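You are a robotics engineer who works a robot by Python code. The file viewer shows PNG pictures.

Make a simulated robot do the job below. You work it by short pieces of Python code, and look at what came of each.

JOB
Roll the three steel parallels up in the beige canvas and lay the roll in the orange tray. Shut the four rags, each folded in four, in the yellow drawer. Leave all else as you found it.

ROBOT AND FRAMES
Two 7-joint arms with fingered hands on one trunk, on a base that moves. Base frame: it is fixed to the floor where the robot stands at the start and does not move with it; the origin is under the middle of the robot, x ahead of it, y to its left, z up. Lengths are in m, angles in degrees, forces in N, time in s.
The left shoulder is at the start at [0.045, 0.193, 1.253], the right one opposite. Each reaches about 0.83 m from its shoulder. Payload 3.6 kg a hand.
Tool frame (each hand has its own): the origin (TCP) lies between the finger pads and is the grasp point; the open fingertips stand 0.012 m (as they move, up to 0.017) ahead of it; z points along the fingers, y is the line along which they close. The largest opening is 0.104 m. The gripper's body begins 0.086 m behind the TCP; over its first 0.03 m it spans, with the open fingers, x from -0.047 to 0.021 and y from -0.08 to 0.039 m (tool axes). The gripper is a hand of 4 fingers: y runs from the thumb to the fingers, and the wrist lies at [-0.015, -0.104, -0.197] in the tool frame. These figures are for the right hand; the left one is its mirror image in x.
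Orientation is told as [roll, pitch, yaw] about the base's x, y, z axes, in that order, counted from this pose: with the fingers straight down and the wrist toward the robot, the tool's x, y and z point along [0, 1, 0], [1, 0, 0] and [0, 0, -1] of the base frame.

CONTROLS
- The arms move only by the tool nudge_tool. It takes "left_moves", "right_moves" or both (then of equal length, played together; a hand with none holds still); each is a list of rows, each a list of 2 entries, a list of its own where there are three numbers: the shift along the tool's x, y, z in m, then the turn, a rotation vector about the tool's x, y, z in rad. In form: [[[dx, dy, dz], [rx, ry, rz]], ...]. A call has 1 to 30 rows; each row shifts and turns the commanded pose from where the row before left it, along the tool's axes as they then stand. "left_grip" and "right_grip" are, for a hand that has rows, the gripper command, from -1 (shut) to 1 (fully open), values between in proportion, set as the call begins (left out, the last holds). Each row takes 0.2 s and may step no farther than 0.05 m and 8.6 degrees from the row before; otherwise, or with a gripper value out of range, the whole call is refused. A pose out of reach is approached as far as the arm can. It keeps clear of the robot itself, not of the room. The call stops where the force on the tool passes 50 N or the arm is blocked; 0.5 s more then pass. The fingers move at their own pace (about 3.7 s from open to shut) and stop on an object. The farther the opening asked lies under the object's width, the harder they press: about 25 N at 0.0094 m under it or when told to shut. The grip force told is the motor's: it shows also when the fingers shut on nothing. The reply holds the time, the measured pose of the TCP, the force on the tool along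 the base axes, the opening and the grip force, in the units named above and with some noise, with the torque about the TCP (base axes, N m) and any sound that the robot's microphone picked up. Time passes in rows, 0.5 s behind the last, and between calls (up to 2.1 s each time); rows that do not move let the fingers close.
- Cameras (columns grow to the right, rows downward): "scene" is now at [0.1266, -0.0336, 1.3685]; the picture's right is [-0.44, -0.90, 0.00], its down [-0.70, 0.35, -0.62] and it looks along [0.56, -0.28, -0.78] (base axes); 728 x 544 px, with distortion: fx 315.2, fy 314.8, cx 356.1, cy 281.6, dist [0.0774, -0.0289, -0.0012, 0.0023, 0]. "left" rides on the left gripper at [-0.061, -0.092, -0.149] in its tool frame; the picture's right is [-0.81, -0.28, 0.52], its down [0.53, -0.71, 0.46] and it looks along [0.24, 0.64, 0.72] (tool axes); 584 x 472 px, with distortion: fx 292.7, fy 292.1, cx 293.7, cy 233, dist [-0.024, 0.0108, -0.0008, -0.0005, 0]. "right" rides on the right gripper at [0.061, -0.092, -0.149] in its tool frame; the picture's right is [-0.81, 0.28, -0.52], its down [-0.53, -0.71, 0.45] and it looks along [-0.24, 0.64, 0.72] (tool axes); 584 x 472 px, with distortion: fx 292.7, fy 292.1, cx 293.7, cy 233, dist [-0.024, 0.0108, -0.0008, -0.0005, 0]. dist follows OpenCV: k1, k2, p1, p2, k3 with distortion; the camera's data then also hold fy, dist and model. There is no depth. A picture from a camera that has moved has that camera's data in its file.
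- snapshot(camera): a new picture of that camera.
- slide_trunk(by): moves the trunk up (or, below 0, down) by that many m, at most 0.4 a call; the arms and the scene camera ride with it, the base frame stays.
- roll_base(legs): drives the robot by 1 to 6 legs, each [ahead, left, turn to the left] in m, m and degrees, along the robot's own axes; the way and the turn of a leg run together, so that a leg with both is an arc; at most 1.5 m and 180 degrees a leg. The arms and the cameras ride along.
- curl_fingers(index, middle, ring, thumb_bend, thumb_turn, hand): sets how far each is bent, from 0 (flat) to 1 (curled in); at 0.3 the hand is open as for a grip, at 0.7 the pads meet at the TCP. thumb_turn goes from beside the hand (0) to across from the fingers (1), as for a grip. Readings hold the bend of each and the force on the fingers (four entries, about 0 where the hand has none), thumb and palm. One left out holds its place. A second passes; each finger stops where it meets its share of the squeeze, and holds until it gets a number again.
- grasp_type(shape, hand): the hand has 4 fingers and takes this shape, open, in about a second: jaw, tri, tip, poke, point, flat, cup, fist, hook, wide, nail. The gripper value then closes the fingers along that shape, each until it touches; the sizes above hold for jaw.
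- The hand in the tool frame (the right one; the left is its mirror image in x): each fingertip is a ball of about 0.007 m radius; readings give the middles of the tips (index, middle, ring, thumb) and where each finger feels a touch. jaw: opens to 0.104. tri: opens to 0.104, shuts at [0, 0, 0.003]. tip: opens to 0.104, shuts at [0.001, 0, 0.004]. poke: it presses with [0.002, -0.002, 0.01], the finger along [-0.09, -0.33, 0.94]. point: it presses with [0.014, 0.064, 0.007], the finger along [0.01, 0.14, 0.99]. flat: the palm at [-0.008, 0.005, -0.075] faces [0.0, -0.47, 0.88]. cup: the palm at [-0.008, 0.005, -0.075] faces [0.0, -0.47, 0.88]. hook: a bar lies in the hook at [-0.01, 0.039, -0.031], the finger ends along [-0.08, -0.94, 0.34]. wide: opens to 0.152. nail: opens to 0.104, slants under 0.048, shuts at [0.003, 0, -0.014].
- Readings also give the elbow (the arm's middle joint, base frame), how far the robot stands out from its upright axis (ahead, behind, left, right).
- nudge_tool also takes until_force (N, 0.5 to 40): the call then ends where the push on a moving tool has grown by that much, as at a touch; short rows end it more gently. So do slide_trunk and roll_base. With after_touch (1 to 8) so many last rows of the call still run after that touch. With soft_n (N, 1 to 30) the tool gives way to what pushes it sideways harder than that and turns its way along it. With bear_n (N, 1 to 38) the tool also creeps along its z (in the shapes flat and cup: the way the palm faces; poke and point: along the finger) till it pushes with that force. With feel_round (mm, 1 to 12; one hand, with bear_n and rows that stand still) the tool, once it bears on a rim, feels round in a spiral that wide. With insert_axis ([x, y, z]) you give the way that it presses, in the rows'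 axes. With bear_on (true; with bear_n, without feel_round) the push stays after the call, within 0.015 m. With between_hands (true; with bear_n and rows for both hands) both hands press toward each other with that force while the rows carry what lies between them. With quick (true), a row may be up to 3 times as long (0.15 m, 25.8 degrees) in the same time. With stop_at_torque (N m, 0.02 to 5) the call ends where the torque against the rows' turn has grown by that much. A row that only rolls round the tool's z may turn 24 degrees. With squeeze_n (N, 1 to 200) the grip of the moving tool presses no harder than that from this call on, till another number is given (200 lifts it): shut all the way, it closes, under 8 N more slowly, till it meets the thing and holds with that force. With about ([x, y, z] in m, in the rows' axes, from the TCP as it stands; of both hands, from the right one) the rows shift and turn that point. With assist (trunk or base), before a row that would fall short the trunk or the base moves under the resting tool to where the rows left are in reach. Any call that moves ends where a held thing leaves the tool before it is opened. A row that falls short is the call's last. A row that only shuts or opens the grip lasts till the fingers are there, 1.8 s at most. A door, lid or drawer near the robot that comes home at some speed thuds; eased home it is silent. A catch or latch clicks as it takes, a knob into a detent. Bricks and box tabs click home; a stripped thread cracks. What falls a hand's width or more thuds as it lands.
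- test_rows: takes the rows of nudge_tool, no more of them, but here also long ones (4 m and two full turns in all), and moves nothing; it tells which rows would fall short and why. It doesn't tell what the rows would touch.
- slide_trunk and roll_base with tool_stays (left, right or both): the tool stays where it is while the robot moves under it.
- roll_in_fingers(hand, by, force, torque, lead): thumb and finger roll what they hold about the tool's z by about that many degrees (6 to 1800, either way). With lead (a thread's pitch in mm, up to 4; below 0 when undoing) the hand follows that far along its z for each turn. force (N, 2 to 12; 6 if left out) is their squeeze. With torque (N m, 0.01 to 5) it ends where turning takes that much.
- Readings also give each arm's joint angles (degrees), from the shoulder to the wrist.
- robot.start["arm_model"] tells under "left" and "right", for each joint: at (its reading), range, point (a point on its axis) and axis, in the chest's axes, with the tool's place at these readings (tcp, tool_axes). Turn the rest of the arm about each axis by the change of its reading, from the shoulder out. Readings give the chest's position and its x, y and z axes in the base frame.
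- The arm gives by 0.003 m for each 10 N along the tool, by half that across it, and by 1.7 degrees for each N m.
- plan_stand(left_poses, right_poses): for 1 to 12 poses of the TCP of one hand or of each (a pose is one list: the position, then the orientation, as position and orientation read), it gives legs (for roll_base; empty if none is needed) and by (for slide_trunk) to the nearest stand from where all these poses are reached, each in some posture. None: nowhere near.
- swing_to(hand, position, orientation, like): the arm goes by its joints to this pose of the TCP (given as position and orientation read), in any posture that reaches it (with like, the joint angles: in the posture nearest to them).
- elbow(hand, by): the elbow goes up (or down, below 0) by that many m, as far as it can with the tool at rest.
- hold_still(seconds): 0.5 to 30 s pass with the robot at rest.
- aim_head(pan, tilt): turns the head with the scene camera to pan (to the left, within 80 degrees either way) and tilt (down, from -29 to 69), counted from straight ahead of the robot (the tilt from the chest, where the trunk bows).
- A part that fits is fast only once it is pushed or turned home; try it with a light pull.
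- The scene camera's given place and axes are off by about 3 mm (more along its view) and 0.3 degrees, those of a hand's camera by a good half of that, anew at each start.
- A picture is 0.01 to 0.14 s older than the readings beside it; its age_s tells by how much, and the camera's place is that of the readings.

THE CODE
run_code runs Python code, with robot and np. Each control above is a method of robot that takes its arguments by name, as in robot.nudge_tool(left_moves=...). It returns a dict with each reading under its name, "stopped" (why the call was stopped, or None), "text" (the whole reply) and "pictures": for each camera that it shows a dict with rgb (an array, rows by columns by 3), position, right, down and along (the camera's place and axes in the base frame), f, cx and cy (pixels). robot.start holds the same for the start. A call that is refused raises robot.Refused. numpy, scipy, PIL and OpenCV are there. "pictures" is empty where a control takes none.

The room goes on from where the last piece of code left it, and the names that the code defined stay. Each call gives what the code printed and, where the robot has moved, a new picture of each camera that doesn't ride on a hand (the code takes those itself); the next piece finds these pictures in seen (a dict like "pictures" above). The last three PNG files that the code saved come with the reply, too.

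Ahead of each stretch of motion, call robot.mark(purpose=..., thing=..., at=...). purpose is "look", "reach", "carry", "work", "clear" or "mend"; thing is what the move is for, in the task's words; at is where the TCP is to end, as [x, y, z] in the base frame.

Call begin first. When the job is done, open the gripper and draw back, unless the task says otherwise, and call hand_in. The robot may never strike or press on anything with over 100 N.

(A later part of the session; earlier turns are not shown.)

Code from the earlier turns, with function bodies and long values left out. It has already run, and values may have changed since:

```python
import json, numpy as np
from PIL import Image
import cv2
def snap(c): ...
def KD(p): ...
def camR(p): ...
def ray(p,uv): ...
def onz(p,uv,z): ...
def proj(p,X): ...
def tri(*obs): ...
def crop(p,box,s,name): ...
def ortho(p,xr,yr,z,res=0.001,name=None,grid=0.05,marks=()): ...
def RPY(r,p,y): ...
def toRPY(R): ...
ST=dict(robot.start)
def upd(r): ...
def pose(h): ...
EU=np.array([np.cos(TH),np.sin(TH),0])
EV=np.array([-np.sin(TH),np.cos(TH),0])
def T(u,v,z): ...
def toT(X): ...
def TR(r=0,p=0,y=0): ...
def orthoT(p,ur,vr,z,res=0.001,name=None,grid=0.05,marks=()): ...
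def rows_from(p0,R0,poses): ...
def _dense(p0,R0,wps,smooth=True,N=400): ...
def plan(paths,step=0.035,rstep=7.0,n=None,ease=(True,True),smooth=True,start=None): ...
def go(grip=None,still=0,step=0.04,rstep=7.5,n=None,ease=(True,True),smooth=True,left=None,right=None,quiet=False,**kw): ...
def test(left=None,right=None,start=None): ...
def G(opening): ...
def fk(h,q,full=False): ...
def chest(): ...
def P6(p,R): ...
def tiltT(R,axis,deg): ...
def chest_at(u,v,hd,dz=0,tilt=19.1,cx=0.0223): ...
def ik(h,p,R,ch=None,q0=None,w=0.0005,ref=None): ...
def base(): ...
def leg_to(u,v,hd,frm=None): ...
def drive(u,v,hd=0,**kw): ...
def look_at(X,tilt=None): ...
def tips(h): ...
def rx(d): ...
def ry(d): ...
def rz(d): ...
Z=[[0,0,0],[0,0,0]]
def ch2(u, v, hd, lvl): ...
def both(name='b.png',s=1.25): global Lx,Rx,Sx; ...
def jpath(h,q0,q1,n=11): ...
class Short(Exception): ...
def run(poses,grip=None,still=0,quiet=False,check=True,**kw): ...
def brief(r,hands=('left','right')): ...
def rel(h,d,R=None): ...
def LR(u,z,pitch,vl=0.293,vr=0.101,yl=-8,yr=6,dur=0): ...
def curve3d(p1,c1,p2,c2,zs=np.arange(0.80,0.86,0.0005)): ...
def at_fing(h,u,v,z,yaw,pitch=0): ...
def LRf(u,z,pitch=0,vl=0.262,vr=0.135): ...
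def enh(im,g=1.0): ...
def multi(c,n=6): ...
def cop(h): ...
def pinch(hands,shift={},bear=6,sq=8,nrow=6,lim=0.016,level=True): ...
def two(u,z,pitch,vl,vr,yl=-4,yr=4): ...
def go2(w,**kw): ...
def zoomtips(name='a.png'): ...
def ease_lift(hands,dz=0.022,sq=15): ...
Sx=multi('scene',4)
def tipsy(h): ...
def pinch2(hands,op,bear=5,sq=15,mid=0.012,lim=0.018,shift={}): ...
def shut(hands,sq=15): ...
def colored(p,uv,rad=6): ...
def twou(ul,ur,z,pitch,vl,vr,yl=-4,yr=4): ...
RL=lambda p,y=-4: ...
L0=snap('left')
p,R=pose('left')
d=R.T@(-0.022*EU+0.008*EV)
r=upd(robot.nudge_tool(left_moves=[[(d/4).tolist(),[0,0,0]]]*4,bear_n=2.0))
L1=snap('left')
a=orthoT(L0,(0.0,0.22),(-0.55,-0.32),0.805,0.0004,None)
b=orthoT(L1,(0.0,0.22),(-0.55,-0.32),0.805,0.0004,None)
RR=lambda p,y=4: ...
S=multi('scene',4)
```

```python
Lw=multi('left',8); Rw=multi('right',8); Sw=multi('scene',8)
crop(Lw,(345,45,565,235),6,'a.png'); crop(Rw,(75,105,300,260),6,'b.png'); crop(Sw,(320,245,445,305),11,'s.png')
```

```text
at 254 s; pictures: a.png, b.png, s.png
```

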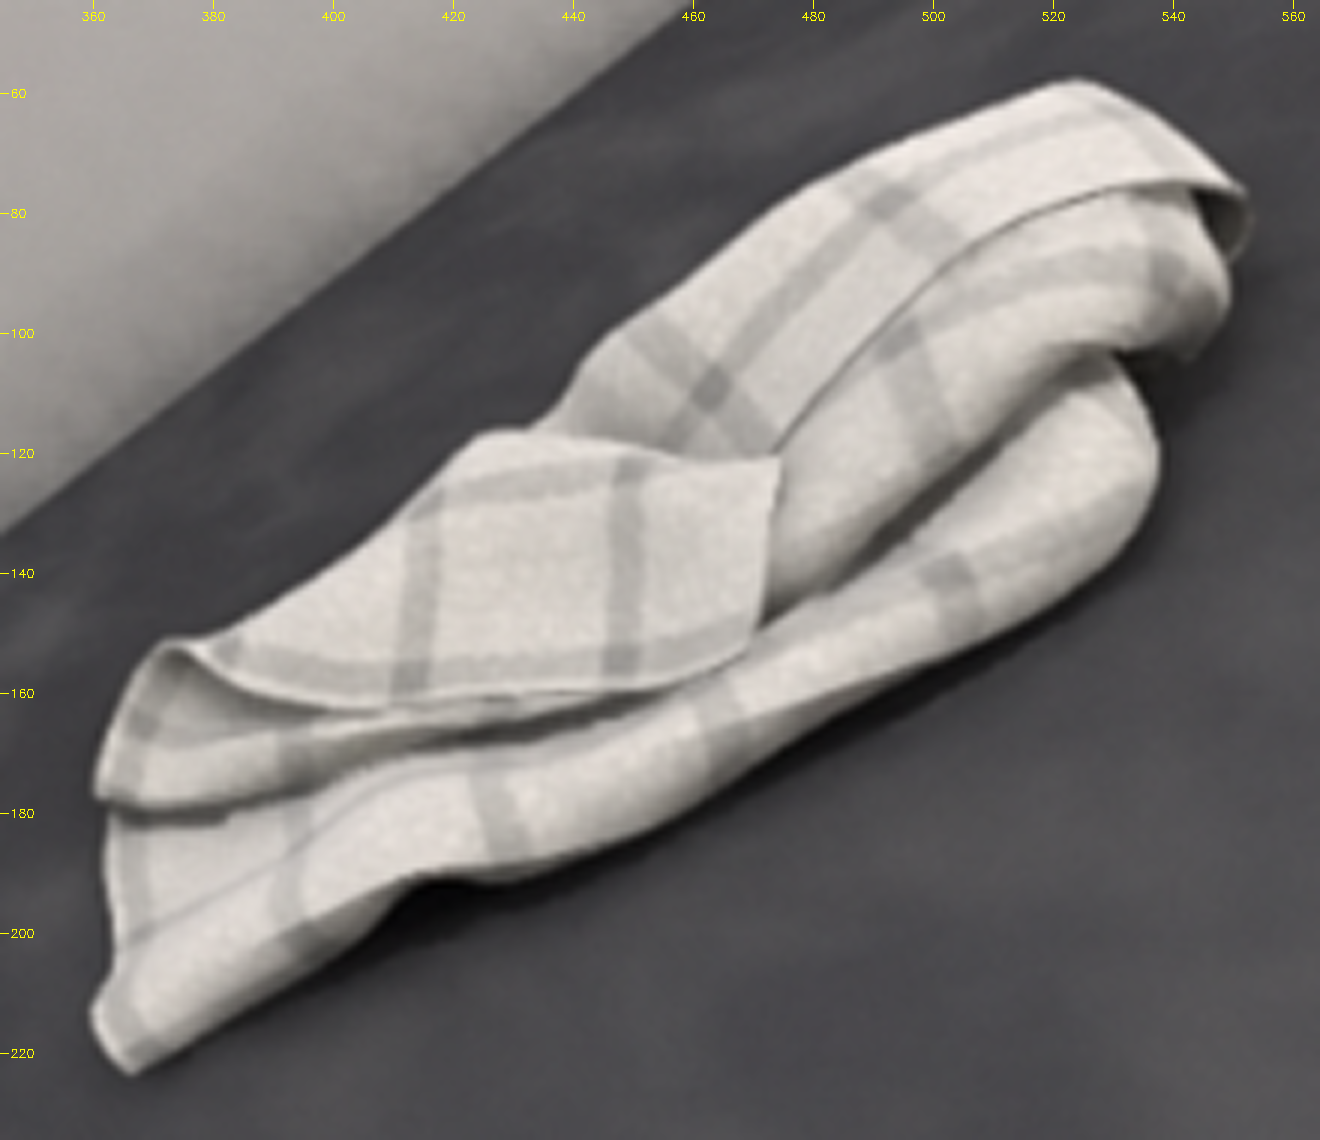

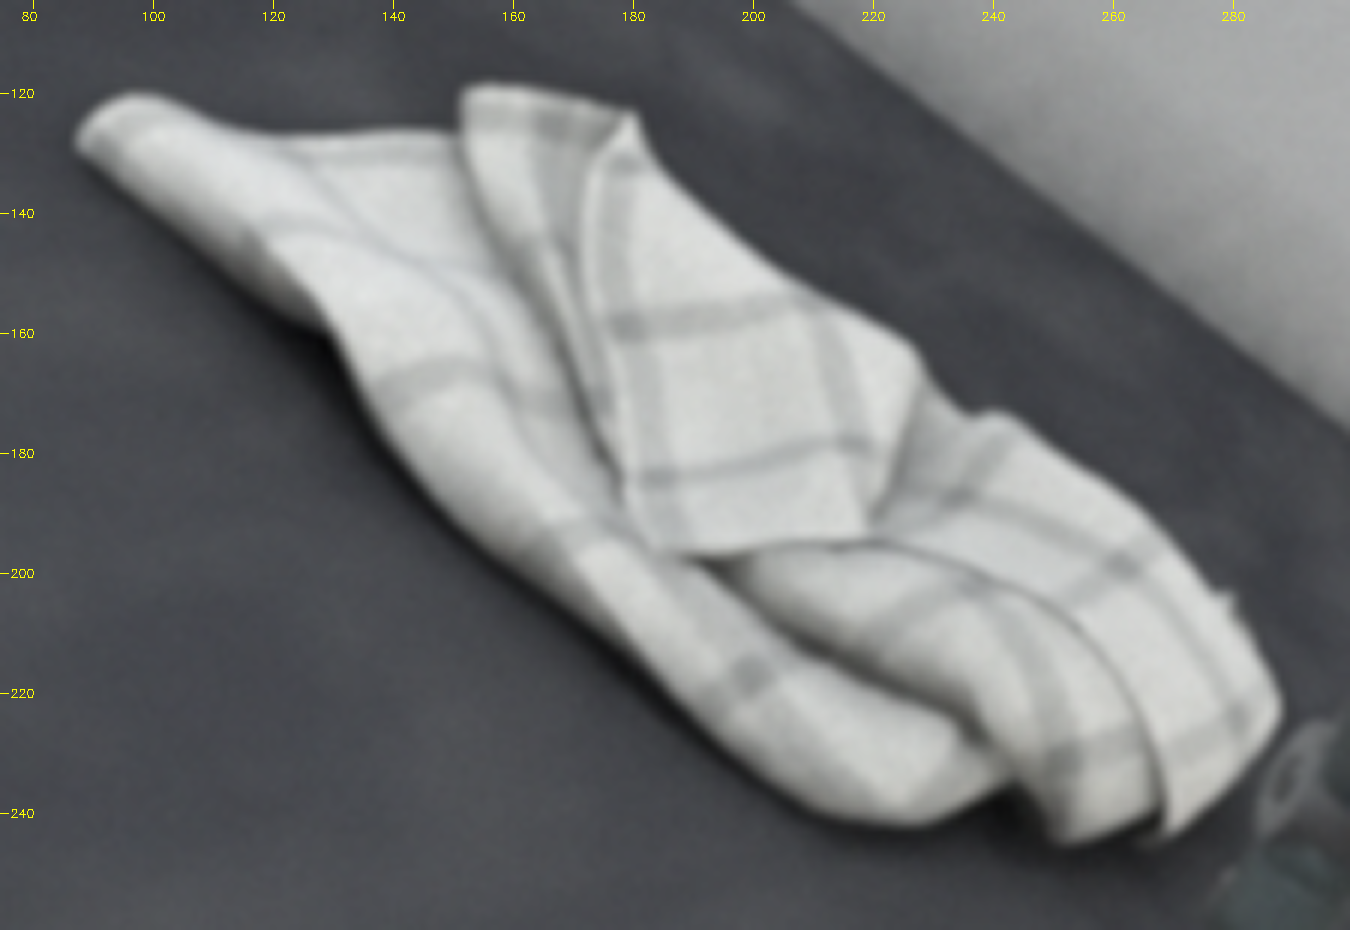

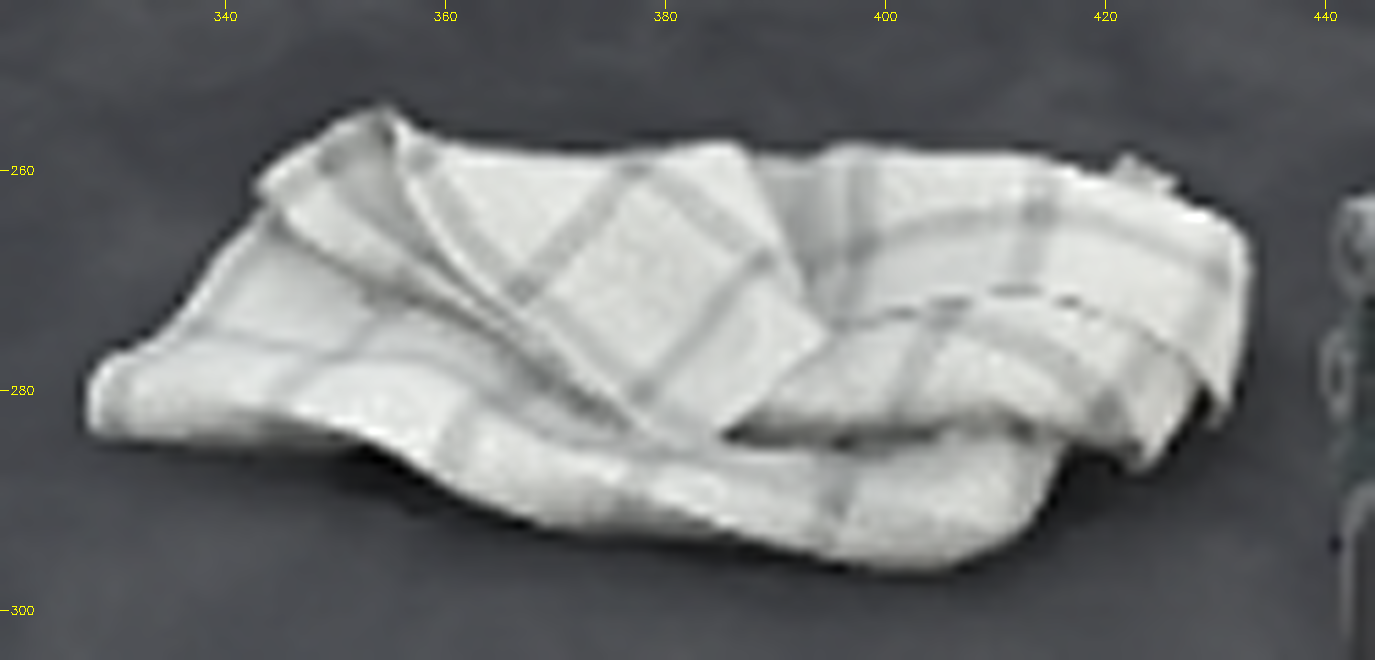

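```python
pts={'A':((366,223),(87,128),(328,283)),'A2':((360,213),(96,120),(329,277)),'B':((469,152),(183,196),(380,285)),'C':((474,121),(219,194),(394,274.5)),'D':((373,151),(179,123),(354,254)),'E':((360,177),(151,120),(343,261.5)),
's1':((448,155),(185,184),(378,280)),'s2':((413,157),(180,158.5),(366.5,271)),'s3':((383,153),(179,131),(358,259)),'s4':((449,122),(217,178),(389,268)),'s5':((416,129),(209,154),(377.5,260)),
'r1':((393,200),(117,144),(345,281)),'r2':((428,187),(139,169),(361,286)),'r3':((464,170),(168,196),(378,290)),'r4':((502,140),(200,217),(396,290)),'t':((366,202),(125,129),(338,274.5)),'q':((463,109),(235,187),(397.5,267)),'q2':((491,79),(261,199),(414,263.5))}
W={}
for n,(l,r_,s) in pts.items():
    o=tri((Lw,l),(Rw,r_),(Sw,s)); X=o[0] if isinstance(o,tuple) else o
    W[n]=toT(X); print(n,W[n].round(4), o[1] if isinstance(o,tuple) else '')
print(np.linalg.norm(W['s1']-W['s2']),np.linalg.norm(W['s2']-W['s3']),np.linalg.norm(W['s1']-W['s4']),np.linalg.norm(W['s1']-W['B']))
```

```text
A [ 0.4835 -0.2122  0.8034] [0.0019, 0.0012, 0.003]
A2 [ 0.4937 -0.2138  0.8127] [0.0018, 0.0007, 0.0024]
B [ 0.4627 -0.3372  0.8228] [0.0027, 0.0039, 0.0062]
C [ 0.4889 -0.3666  0.8317] [0.0011, 0.0027, 0.0037]
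D [ 0.5529 -0.2728  0.8351] [0.0023, 0.0023, 0.0044]
E [ 0.5475 -0.2431  0.8164] [0.0016, 0.0015, 0.003]
s1 [ 0.4871 -0.3295  0.8149] [0.0009, 0.0022, 0.003]
s2 [ 0.5146 -0.3033  0.8186] [0.0017, 0.003, 0.0046]
s3 [ 0.5407 -0.2811  0.8319] [0.0009, 0.0026, 0.0034]
s4 [ 0.5101 -0.3538  0.8328] [0.0015, 0.0014, 0.0026]
s5 [ 0.5346 -0.3271  0.8356] [0.0007, 0.0022, 0.0028]
r1 [ 0.4766 -0.252   0.8169] [0.0007, 0.0006, 0.0013]
r2 [ 0.4627 -0.2884  0.817 ] [0.0004, 0.0015, 0.0011]
r3 [ 0.4591 -0.3275  0.8107] [0.0001, 0.0023, 0.0022]
r4 [ 0.4532 -0.3681  0.8195] [0.0014, 0.0016, 0.0029]
t [ 0.5197 -0.2307  0.8   ] [0.0006, 0.0034, 0.0038]
q [ 0.5161 -0.3754  0.832 ] [0.0012, 0.0029, 0.0039]
q2 [ 0.5131 -0.4103  0.8448] [0.0012, 0.0011, 0.0017]
0.03814645564106321 0.036781586568902444 0.037911261892229924 0.026802117691625164
at 254 s; pictures: none, as the robot has not moved
```

```python
RA=TR(0,0,-9)@rx(-0.3)
print(test(left=[(T(0.486,-0.231,0.8125),RA)]))
robot.mark(purpose='reach',thing='white rag',at=T(0.486,-0.231,0.8125).round(3).tolist())
go(left=[(T(0.45,-0.215,0.88),RL(-3,-8)),(T(0.486,-0.231,0.835),RA)],grip={'left':G(0.028)},step=0.03)
both(); zoomtips()
```

```text
every row is in reach
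None
t=255.8 stopped=None
 left: T[ 0.4855 -0.2318  0.8356] rpyT[-0.2 -0.1 -8.9] F[-0.1, 0.1, 0.0] open 0.0277 gf 0.0 ff [0.0, 0.1, 0.1, 0.0, 0.0, 0.0] q[74, 6, -37, 55, 20, -60, 19]
at 256 s; pictures: scene, b.png, a.png
```

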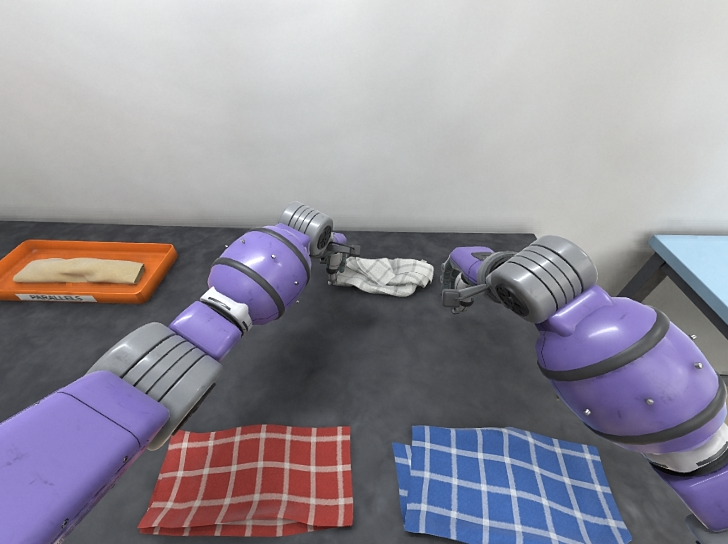

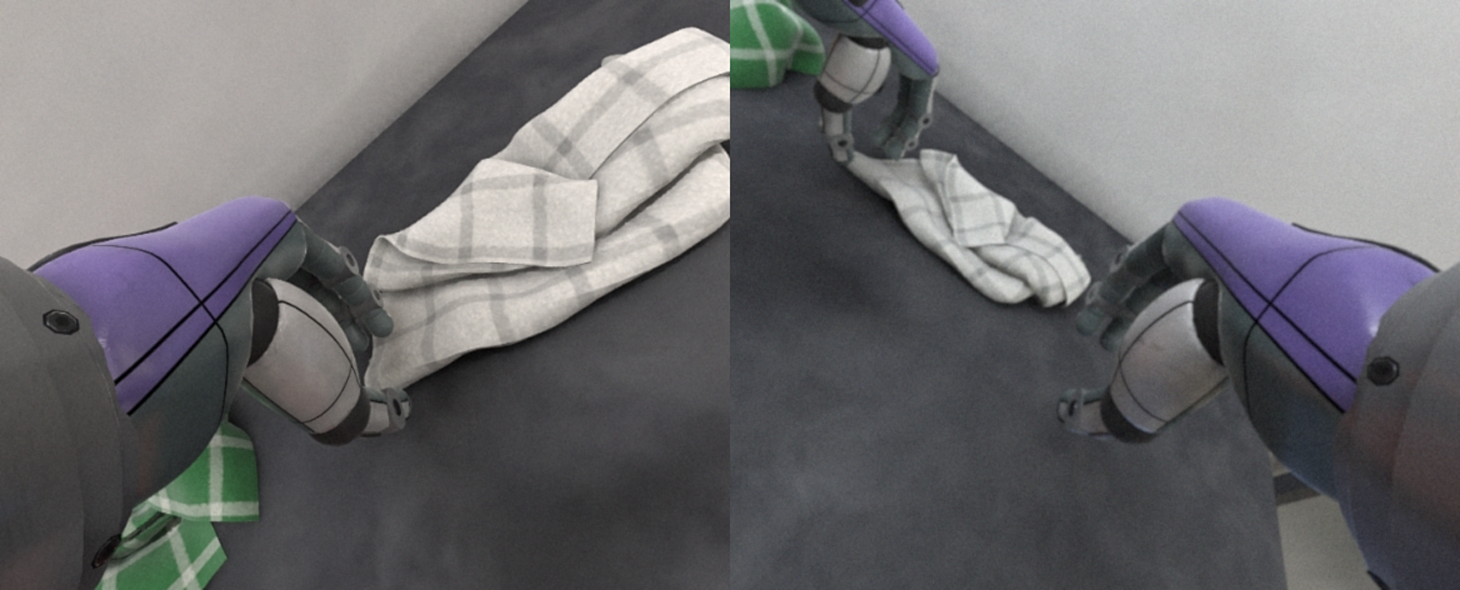

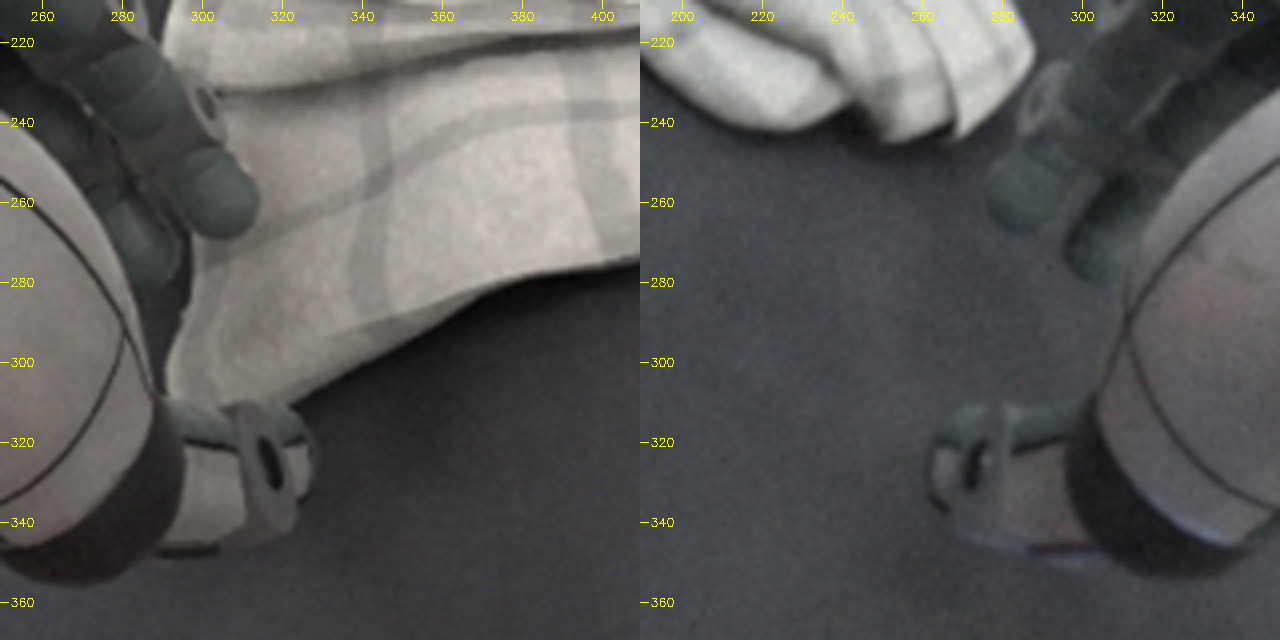

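```python
tq0={h:np.array(ST[h+'_wrist_torque']) for h in('left','right')}
go(left=[(T(0.486,-0.230,0.8125),RA)],step=0.012)
pinch2(['left'],0.028,bear=4,mid=0.012)
both(); zoomtips()
```

```text
t=256.9 stopped=None
 left: T[ 0.4862 -0.2298  0.8139] rpyT[ 0.2 -0.5 -9.3] F[-0.3, -0.4, 3.0] open 0.0277 gf 0.1 ff [0.1, 0.0, 0.0, 0.0, 0.0, 0.0] q[73, 6, -38, 51, 20, -56, 18]
cop {'left': (0.0389, -0.0061, -2.7)} [array([ 0.4866, -0.2297,  0.8131])]
cop {'left': (0.0211, -0.0102, -4.8)}
stage1 left [ 0.4868 -0.2296  0.8136] [0.1, -0.1, 3.1] 0.0104 0.0 [[0.0121, 0.0034], [0.012, 0.0045], [-0.014, 0.0042]]
at 260 s; pictures: scene, b.png, a.png
```

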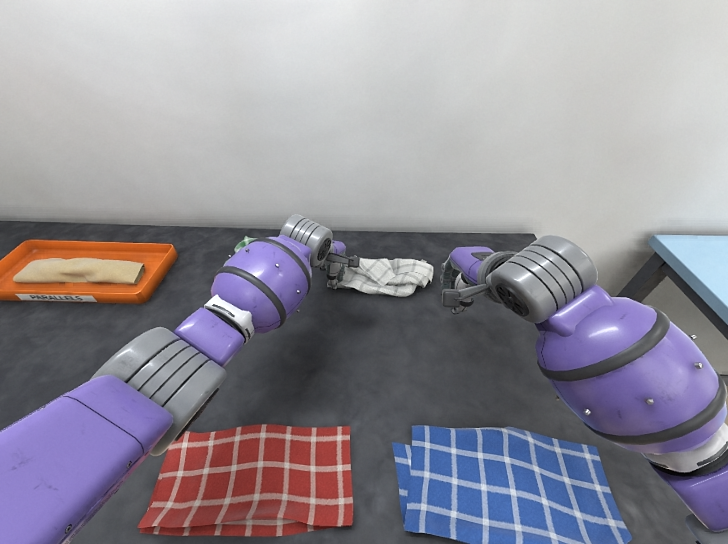

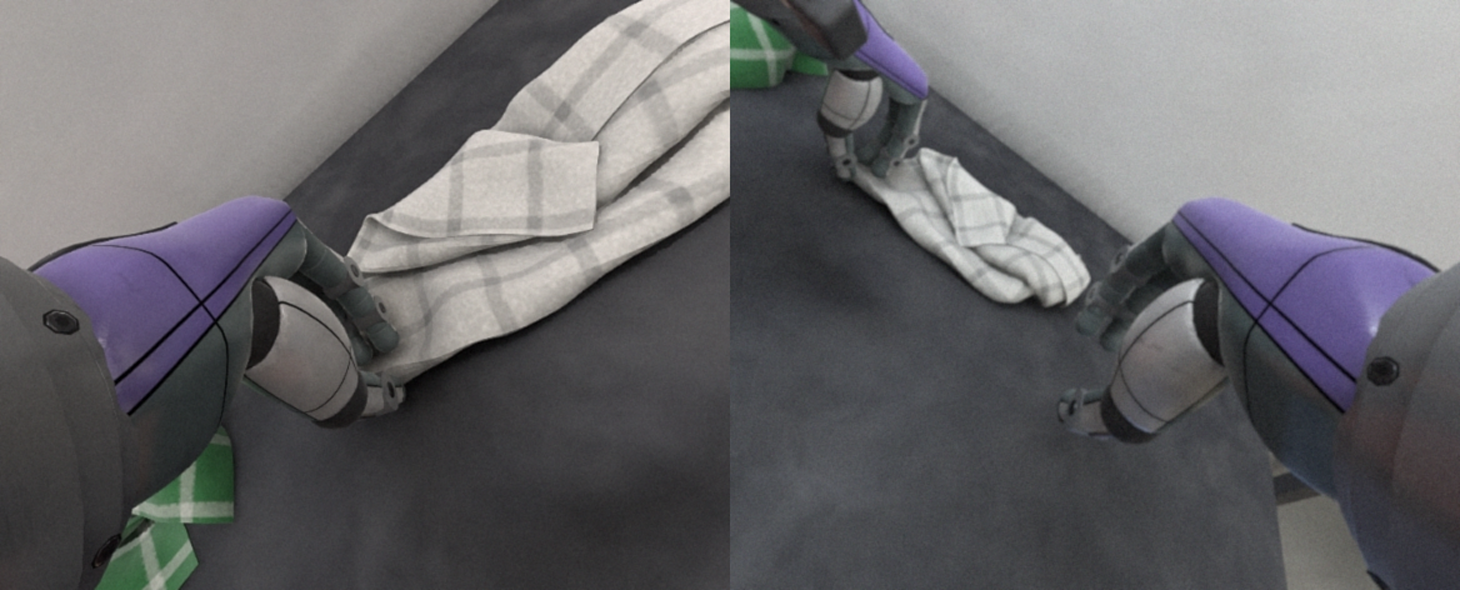

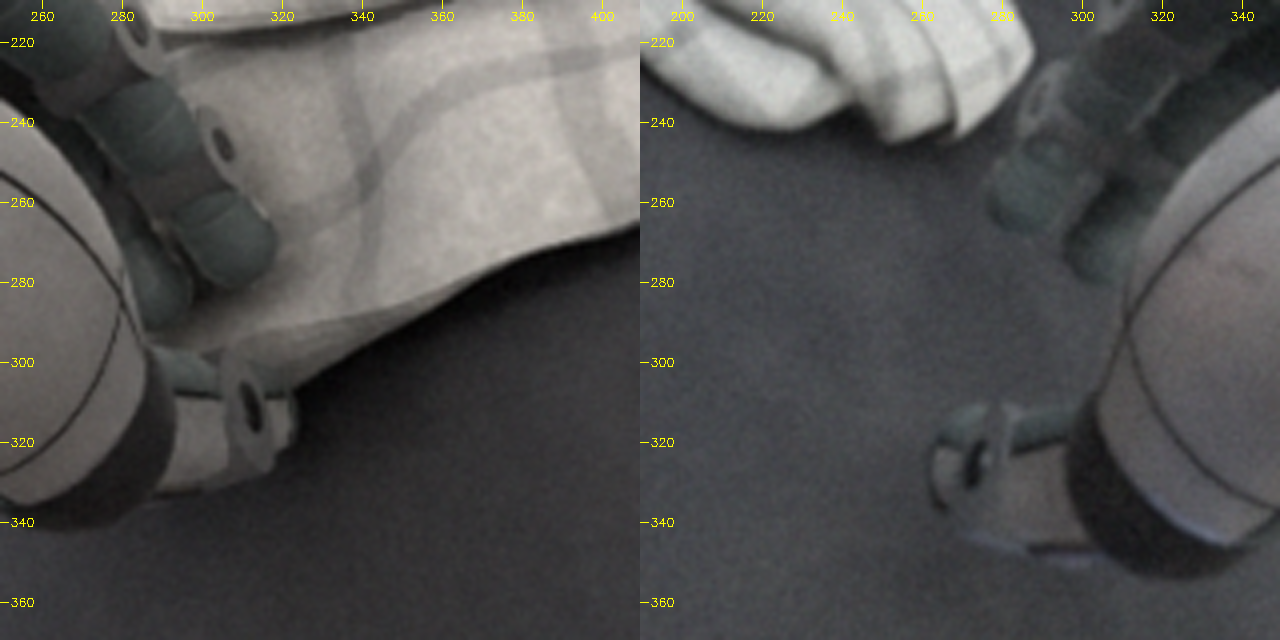

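```python
shut(['left'])
robot.mark(purpose='work',thing='white rag',at=T(0.48,-0.225,0.86).round(3).tolist())
go(left=[(T(0.484,-0.228,0.855),RA)],step=0.012)
both(); zoomtips()
```

```text
shut left [ 0.4865 -0.2303  0.8147] [-0.3, 0.5, 4.8] 0.0 14.5 [[0.0028, 0.0041], [0.0058, 0.0052], [-0.0084, 0.0043]] None
t=263.4 stopped=None
 left: T[ 0.484  -0.2274  0.8524] rpyT[ 0.   0.1 -9.2] F[-0.2, 0.2, -0.4] open 0.0 gf 15.3 ff [0.0, 0.1, 0.1, 0.0, 0.0, 0.0] q[74, 8, -36, 58, 21, -63, 19]
at 263 s; pictures: scene, b.png, a.png
```

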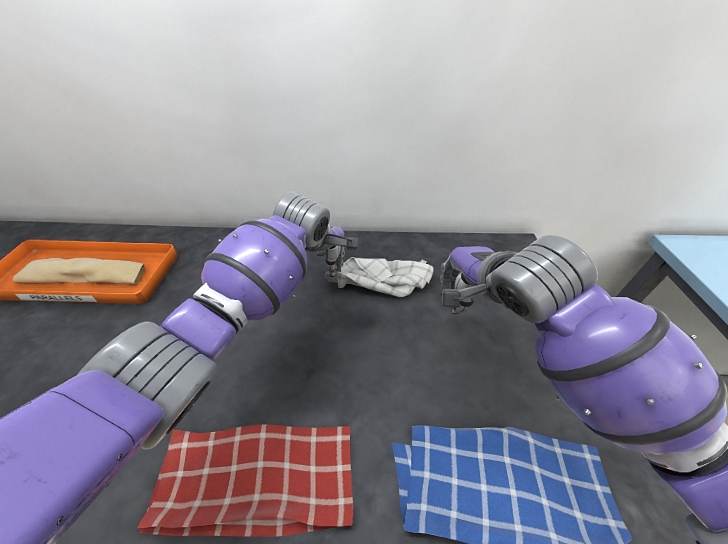

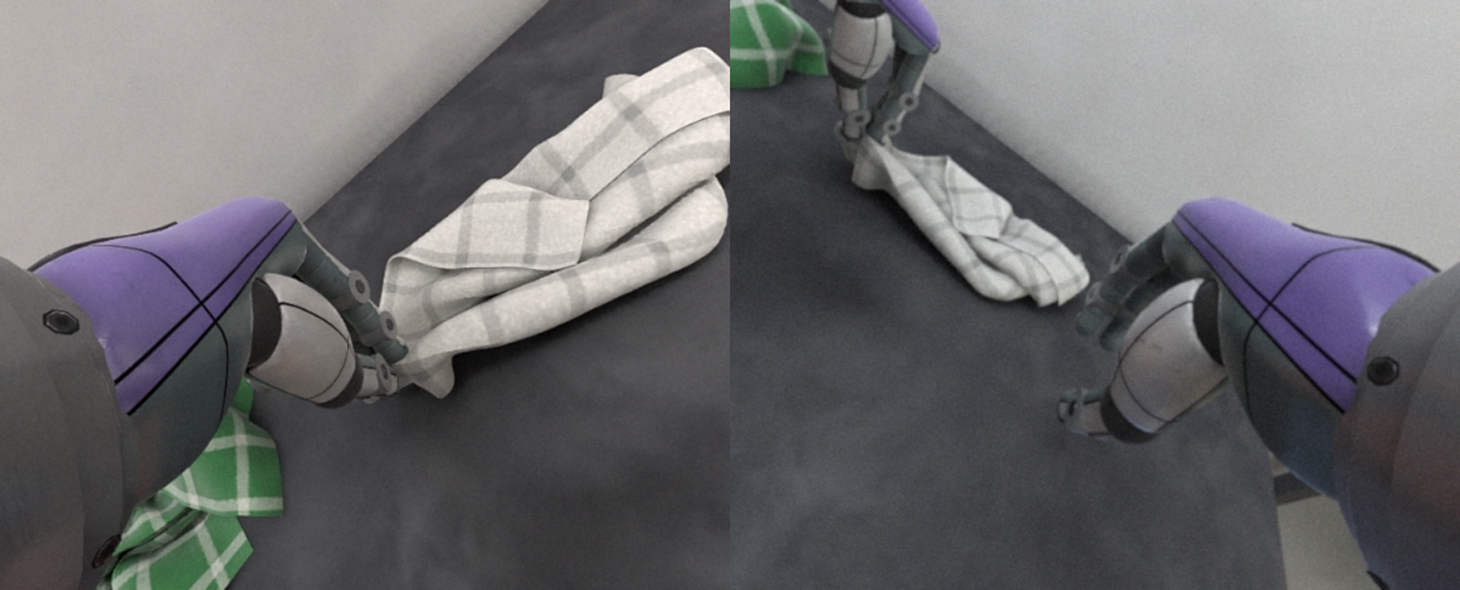

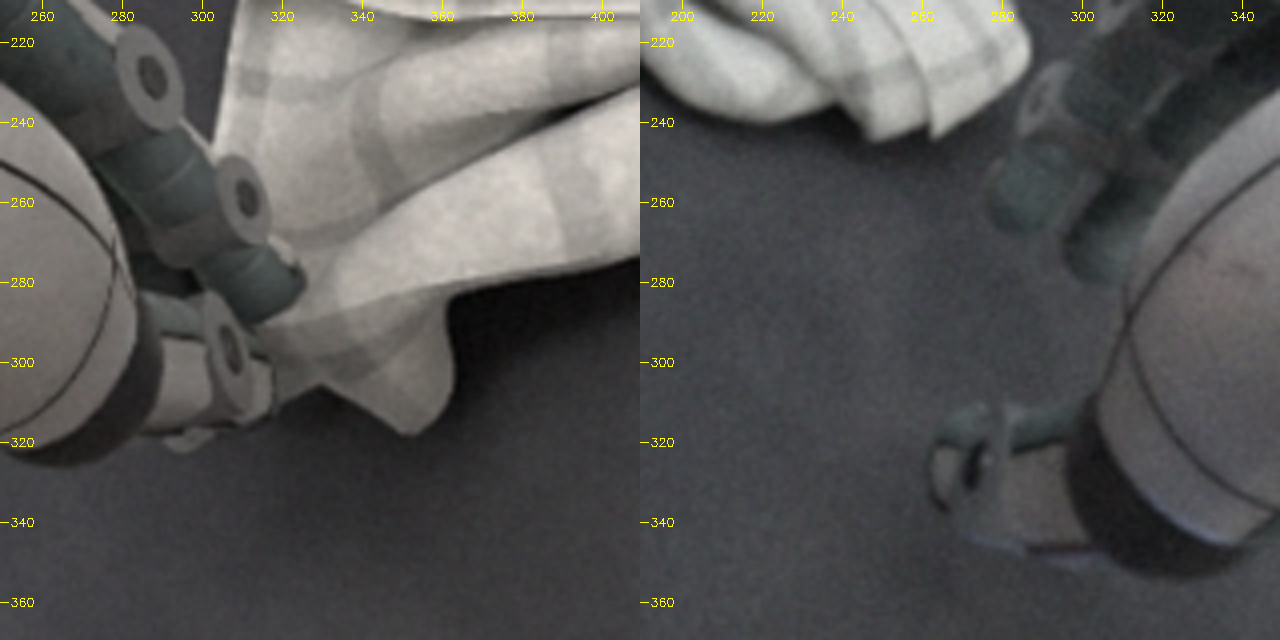

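```python
robot.mark(purpose='work',thing='white rag',at=T(0.37,-0.25,1.17).round(3).tolist())
go(left=[(T(0.45,-0.24,0.98),TR(0,0,-12)@rx(-12)),(T(0.37,-0.25,1.17),TR(0,0,-20)@rx(-45))],step=0.035)
look_at(T(0.37,-0.28,0.98))
both()
Image.fromarray(cv2.resize(Sx['rgb'],None,fx=1.8,fy=1.8,interpolation=cv2.INTER_CUBIC)).save('s.png')
```

```text
t=266.0 stopped=None
 left: T[ 0.3682 -0.2509  1.1692] rpyT[  0.2 -44.9 -20.1] F[-0.3, 0.2, -0.6] open 0.0 gf 15.3 ff [0.1, 0.0, 0.1, 0.1, 0.0, 0.2] q[66, 22, -27, 128, 15, -74, 28]
head [2.7, 38.7]
at 267 s; pictures: scene, b.png, s.png
```

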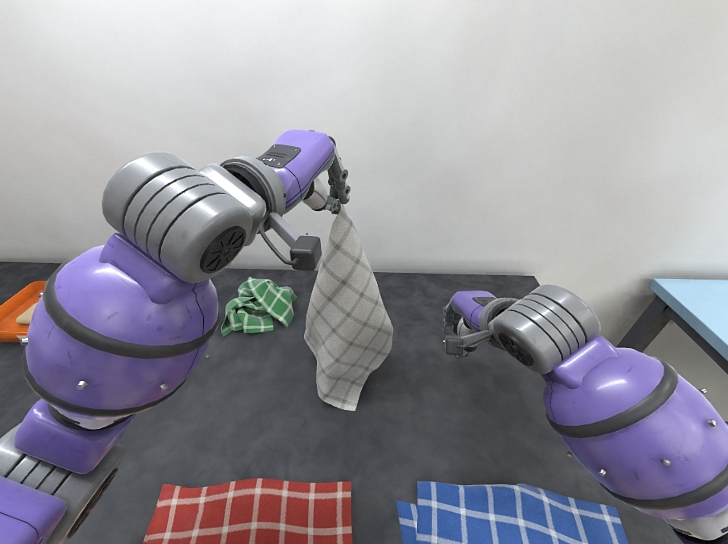

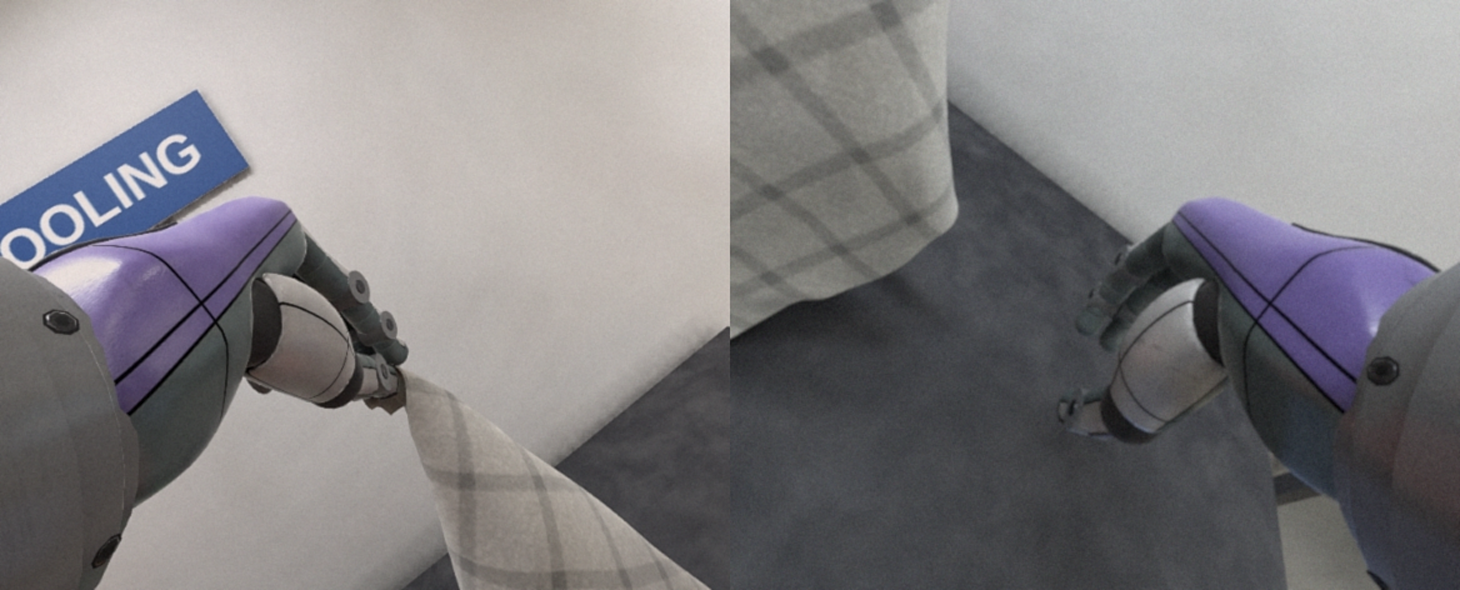

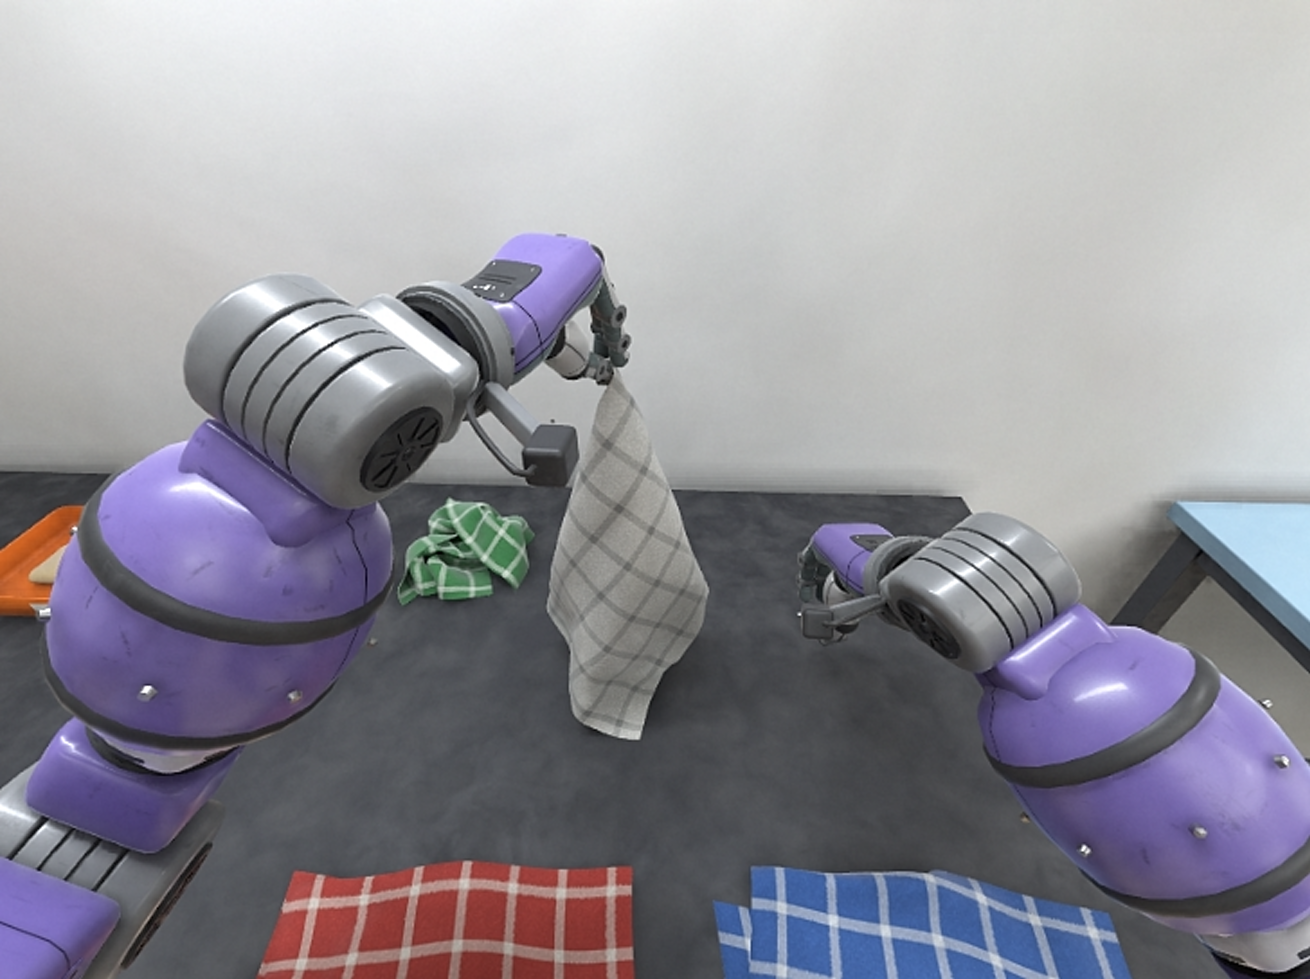

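```python
wl=[(T(0.37,-0.235,1.19),TR(0,0,-80)@rx(-45))]
wr=[(T(0.35,-0.44,0.97),TR(0,0,0)@ry(45))]
test(left=wl,right=wr)
robot.mark(purpose='reach',thing='white rag',at=T(0.35,-0.44,0.97).round(3).tolist())
go(left=wl,right=wr,grip={'right':G(0.05)},rstep=6)
both()
Image.fromarray(cv2.resize(Sx['rgb'],None,fx=1.8,fy=1.8,interpolation=cv2.INTER_CUBIC)).save('s.png')
```

```text
every row is in reach
t=272.4 stopped=None
 left: T[ 0.3698 -0.2355  1.1902] rpyT[  0.3 -45.3 -80.2] F[-0.2, 0.6, -0.5] open 0.0 gf 15.1 ff [0.1, 0.0, 0.1, 0.0, 0.0, 0.0] q[82, 28, -21, 81, 109, -74, -46]
 right: T[ 0.3498 -0.4402  0.9699] rpyT[45.  0.  0.] F[0.0, 0.2, 0.0] open 0.0479 gf 0.1 ff [0.0, 0.0, 0.0, 0.0, 0.0, 0.1] q[46, 30, -8, 105, 60, -70, 34]
at 273 s; pictures: scene, b.png, s.png
```

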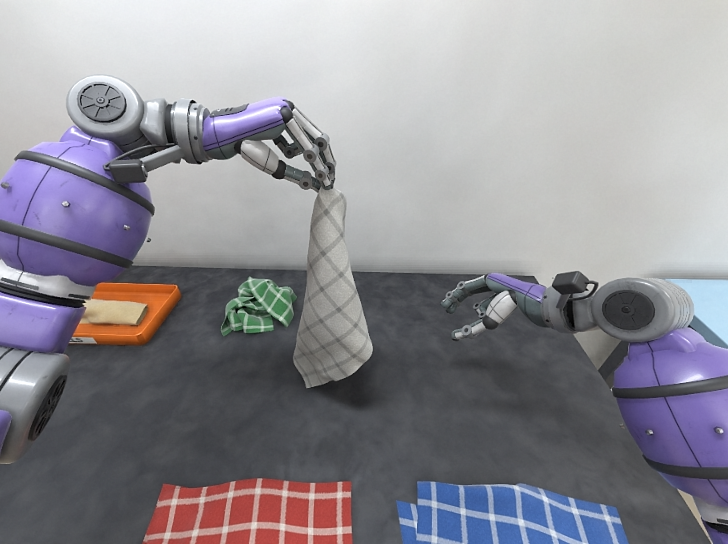

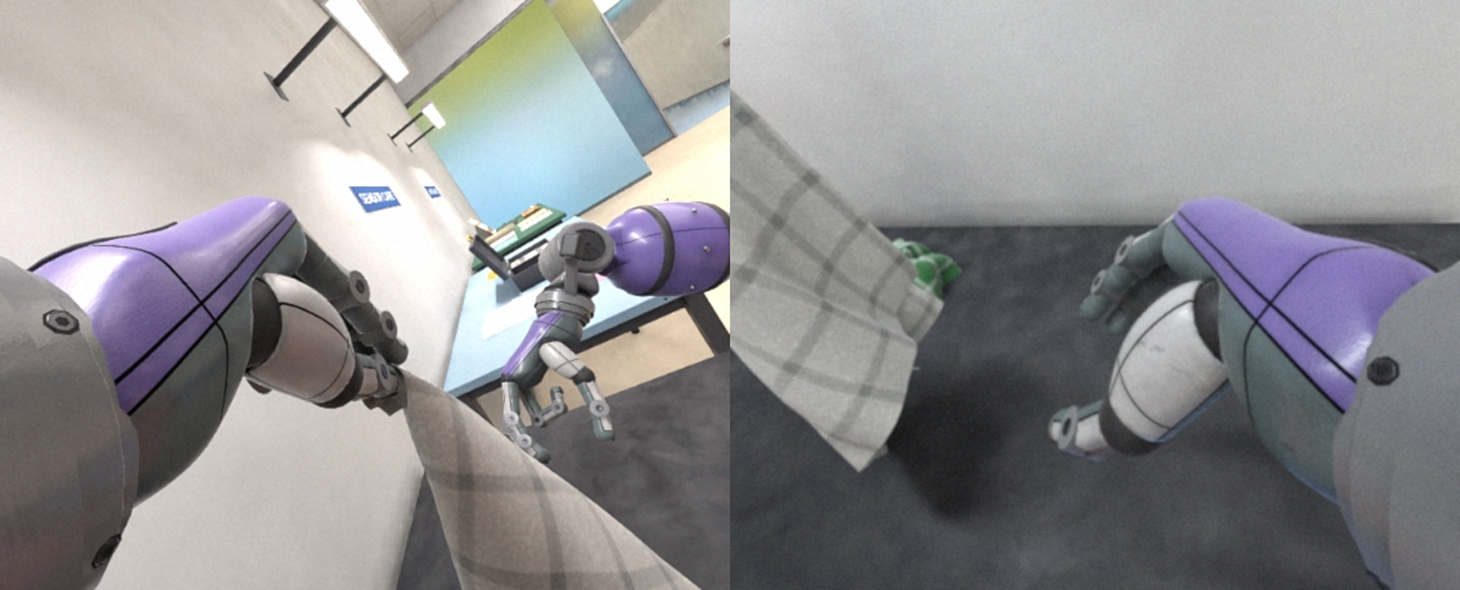

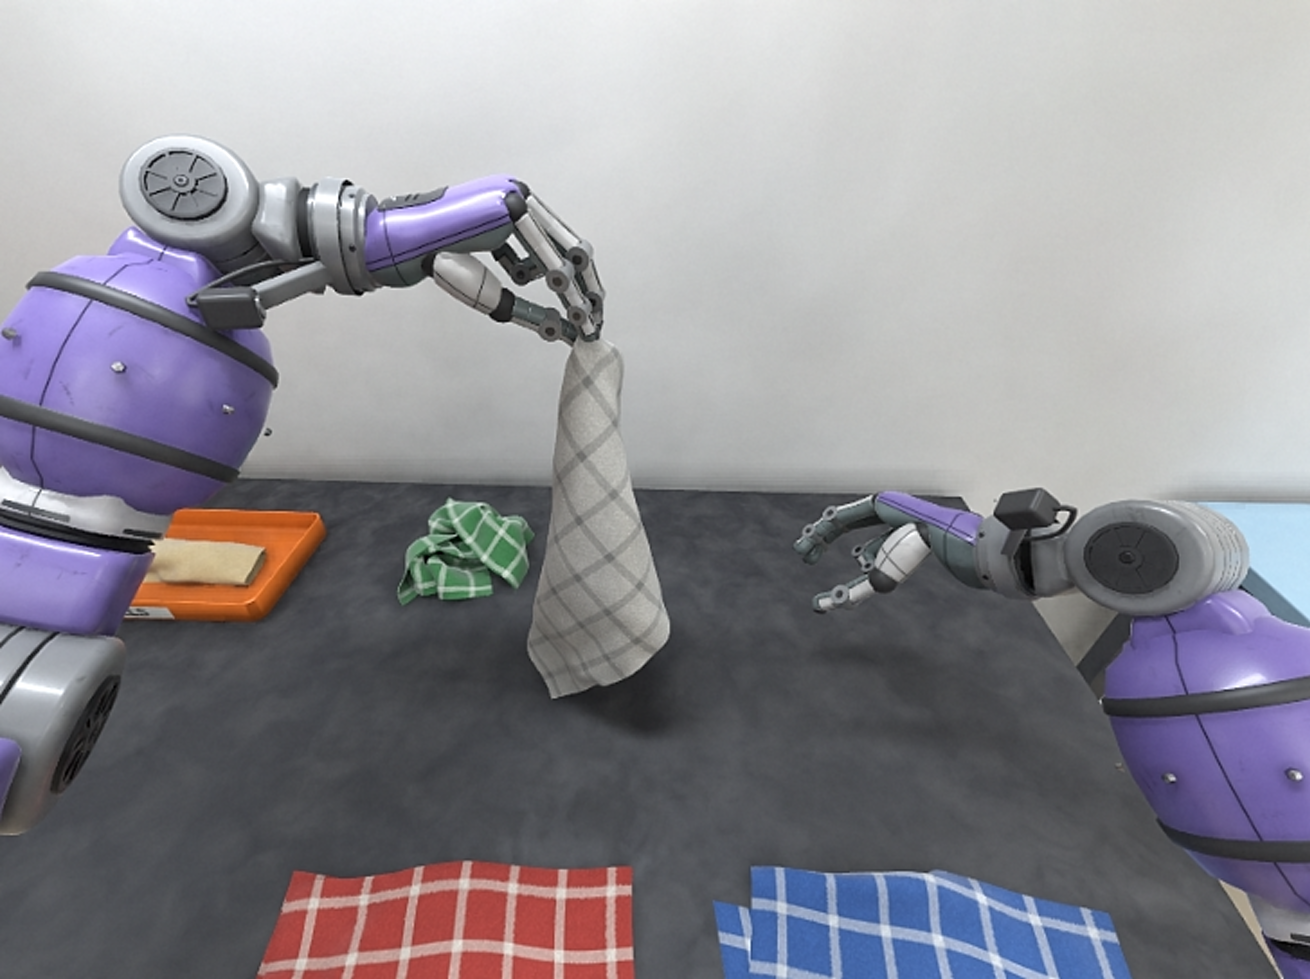

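```python
Rw=multi('right',8); Sw=multi('scene',8); Lw=multi('left',4)
crop(Rw,(0,60,220,400),3.5,'a.png'); crop(Sw,(280,175,390,400),5,'s.png')
```

```text
at 274 s; pictures: a.png, s.png
```

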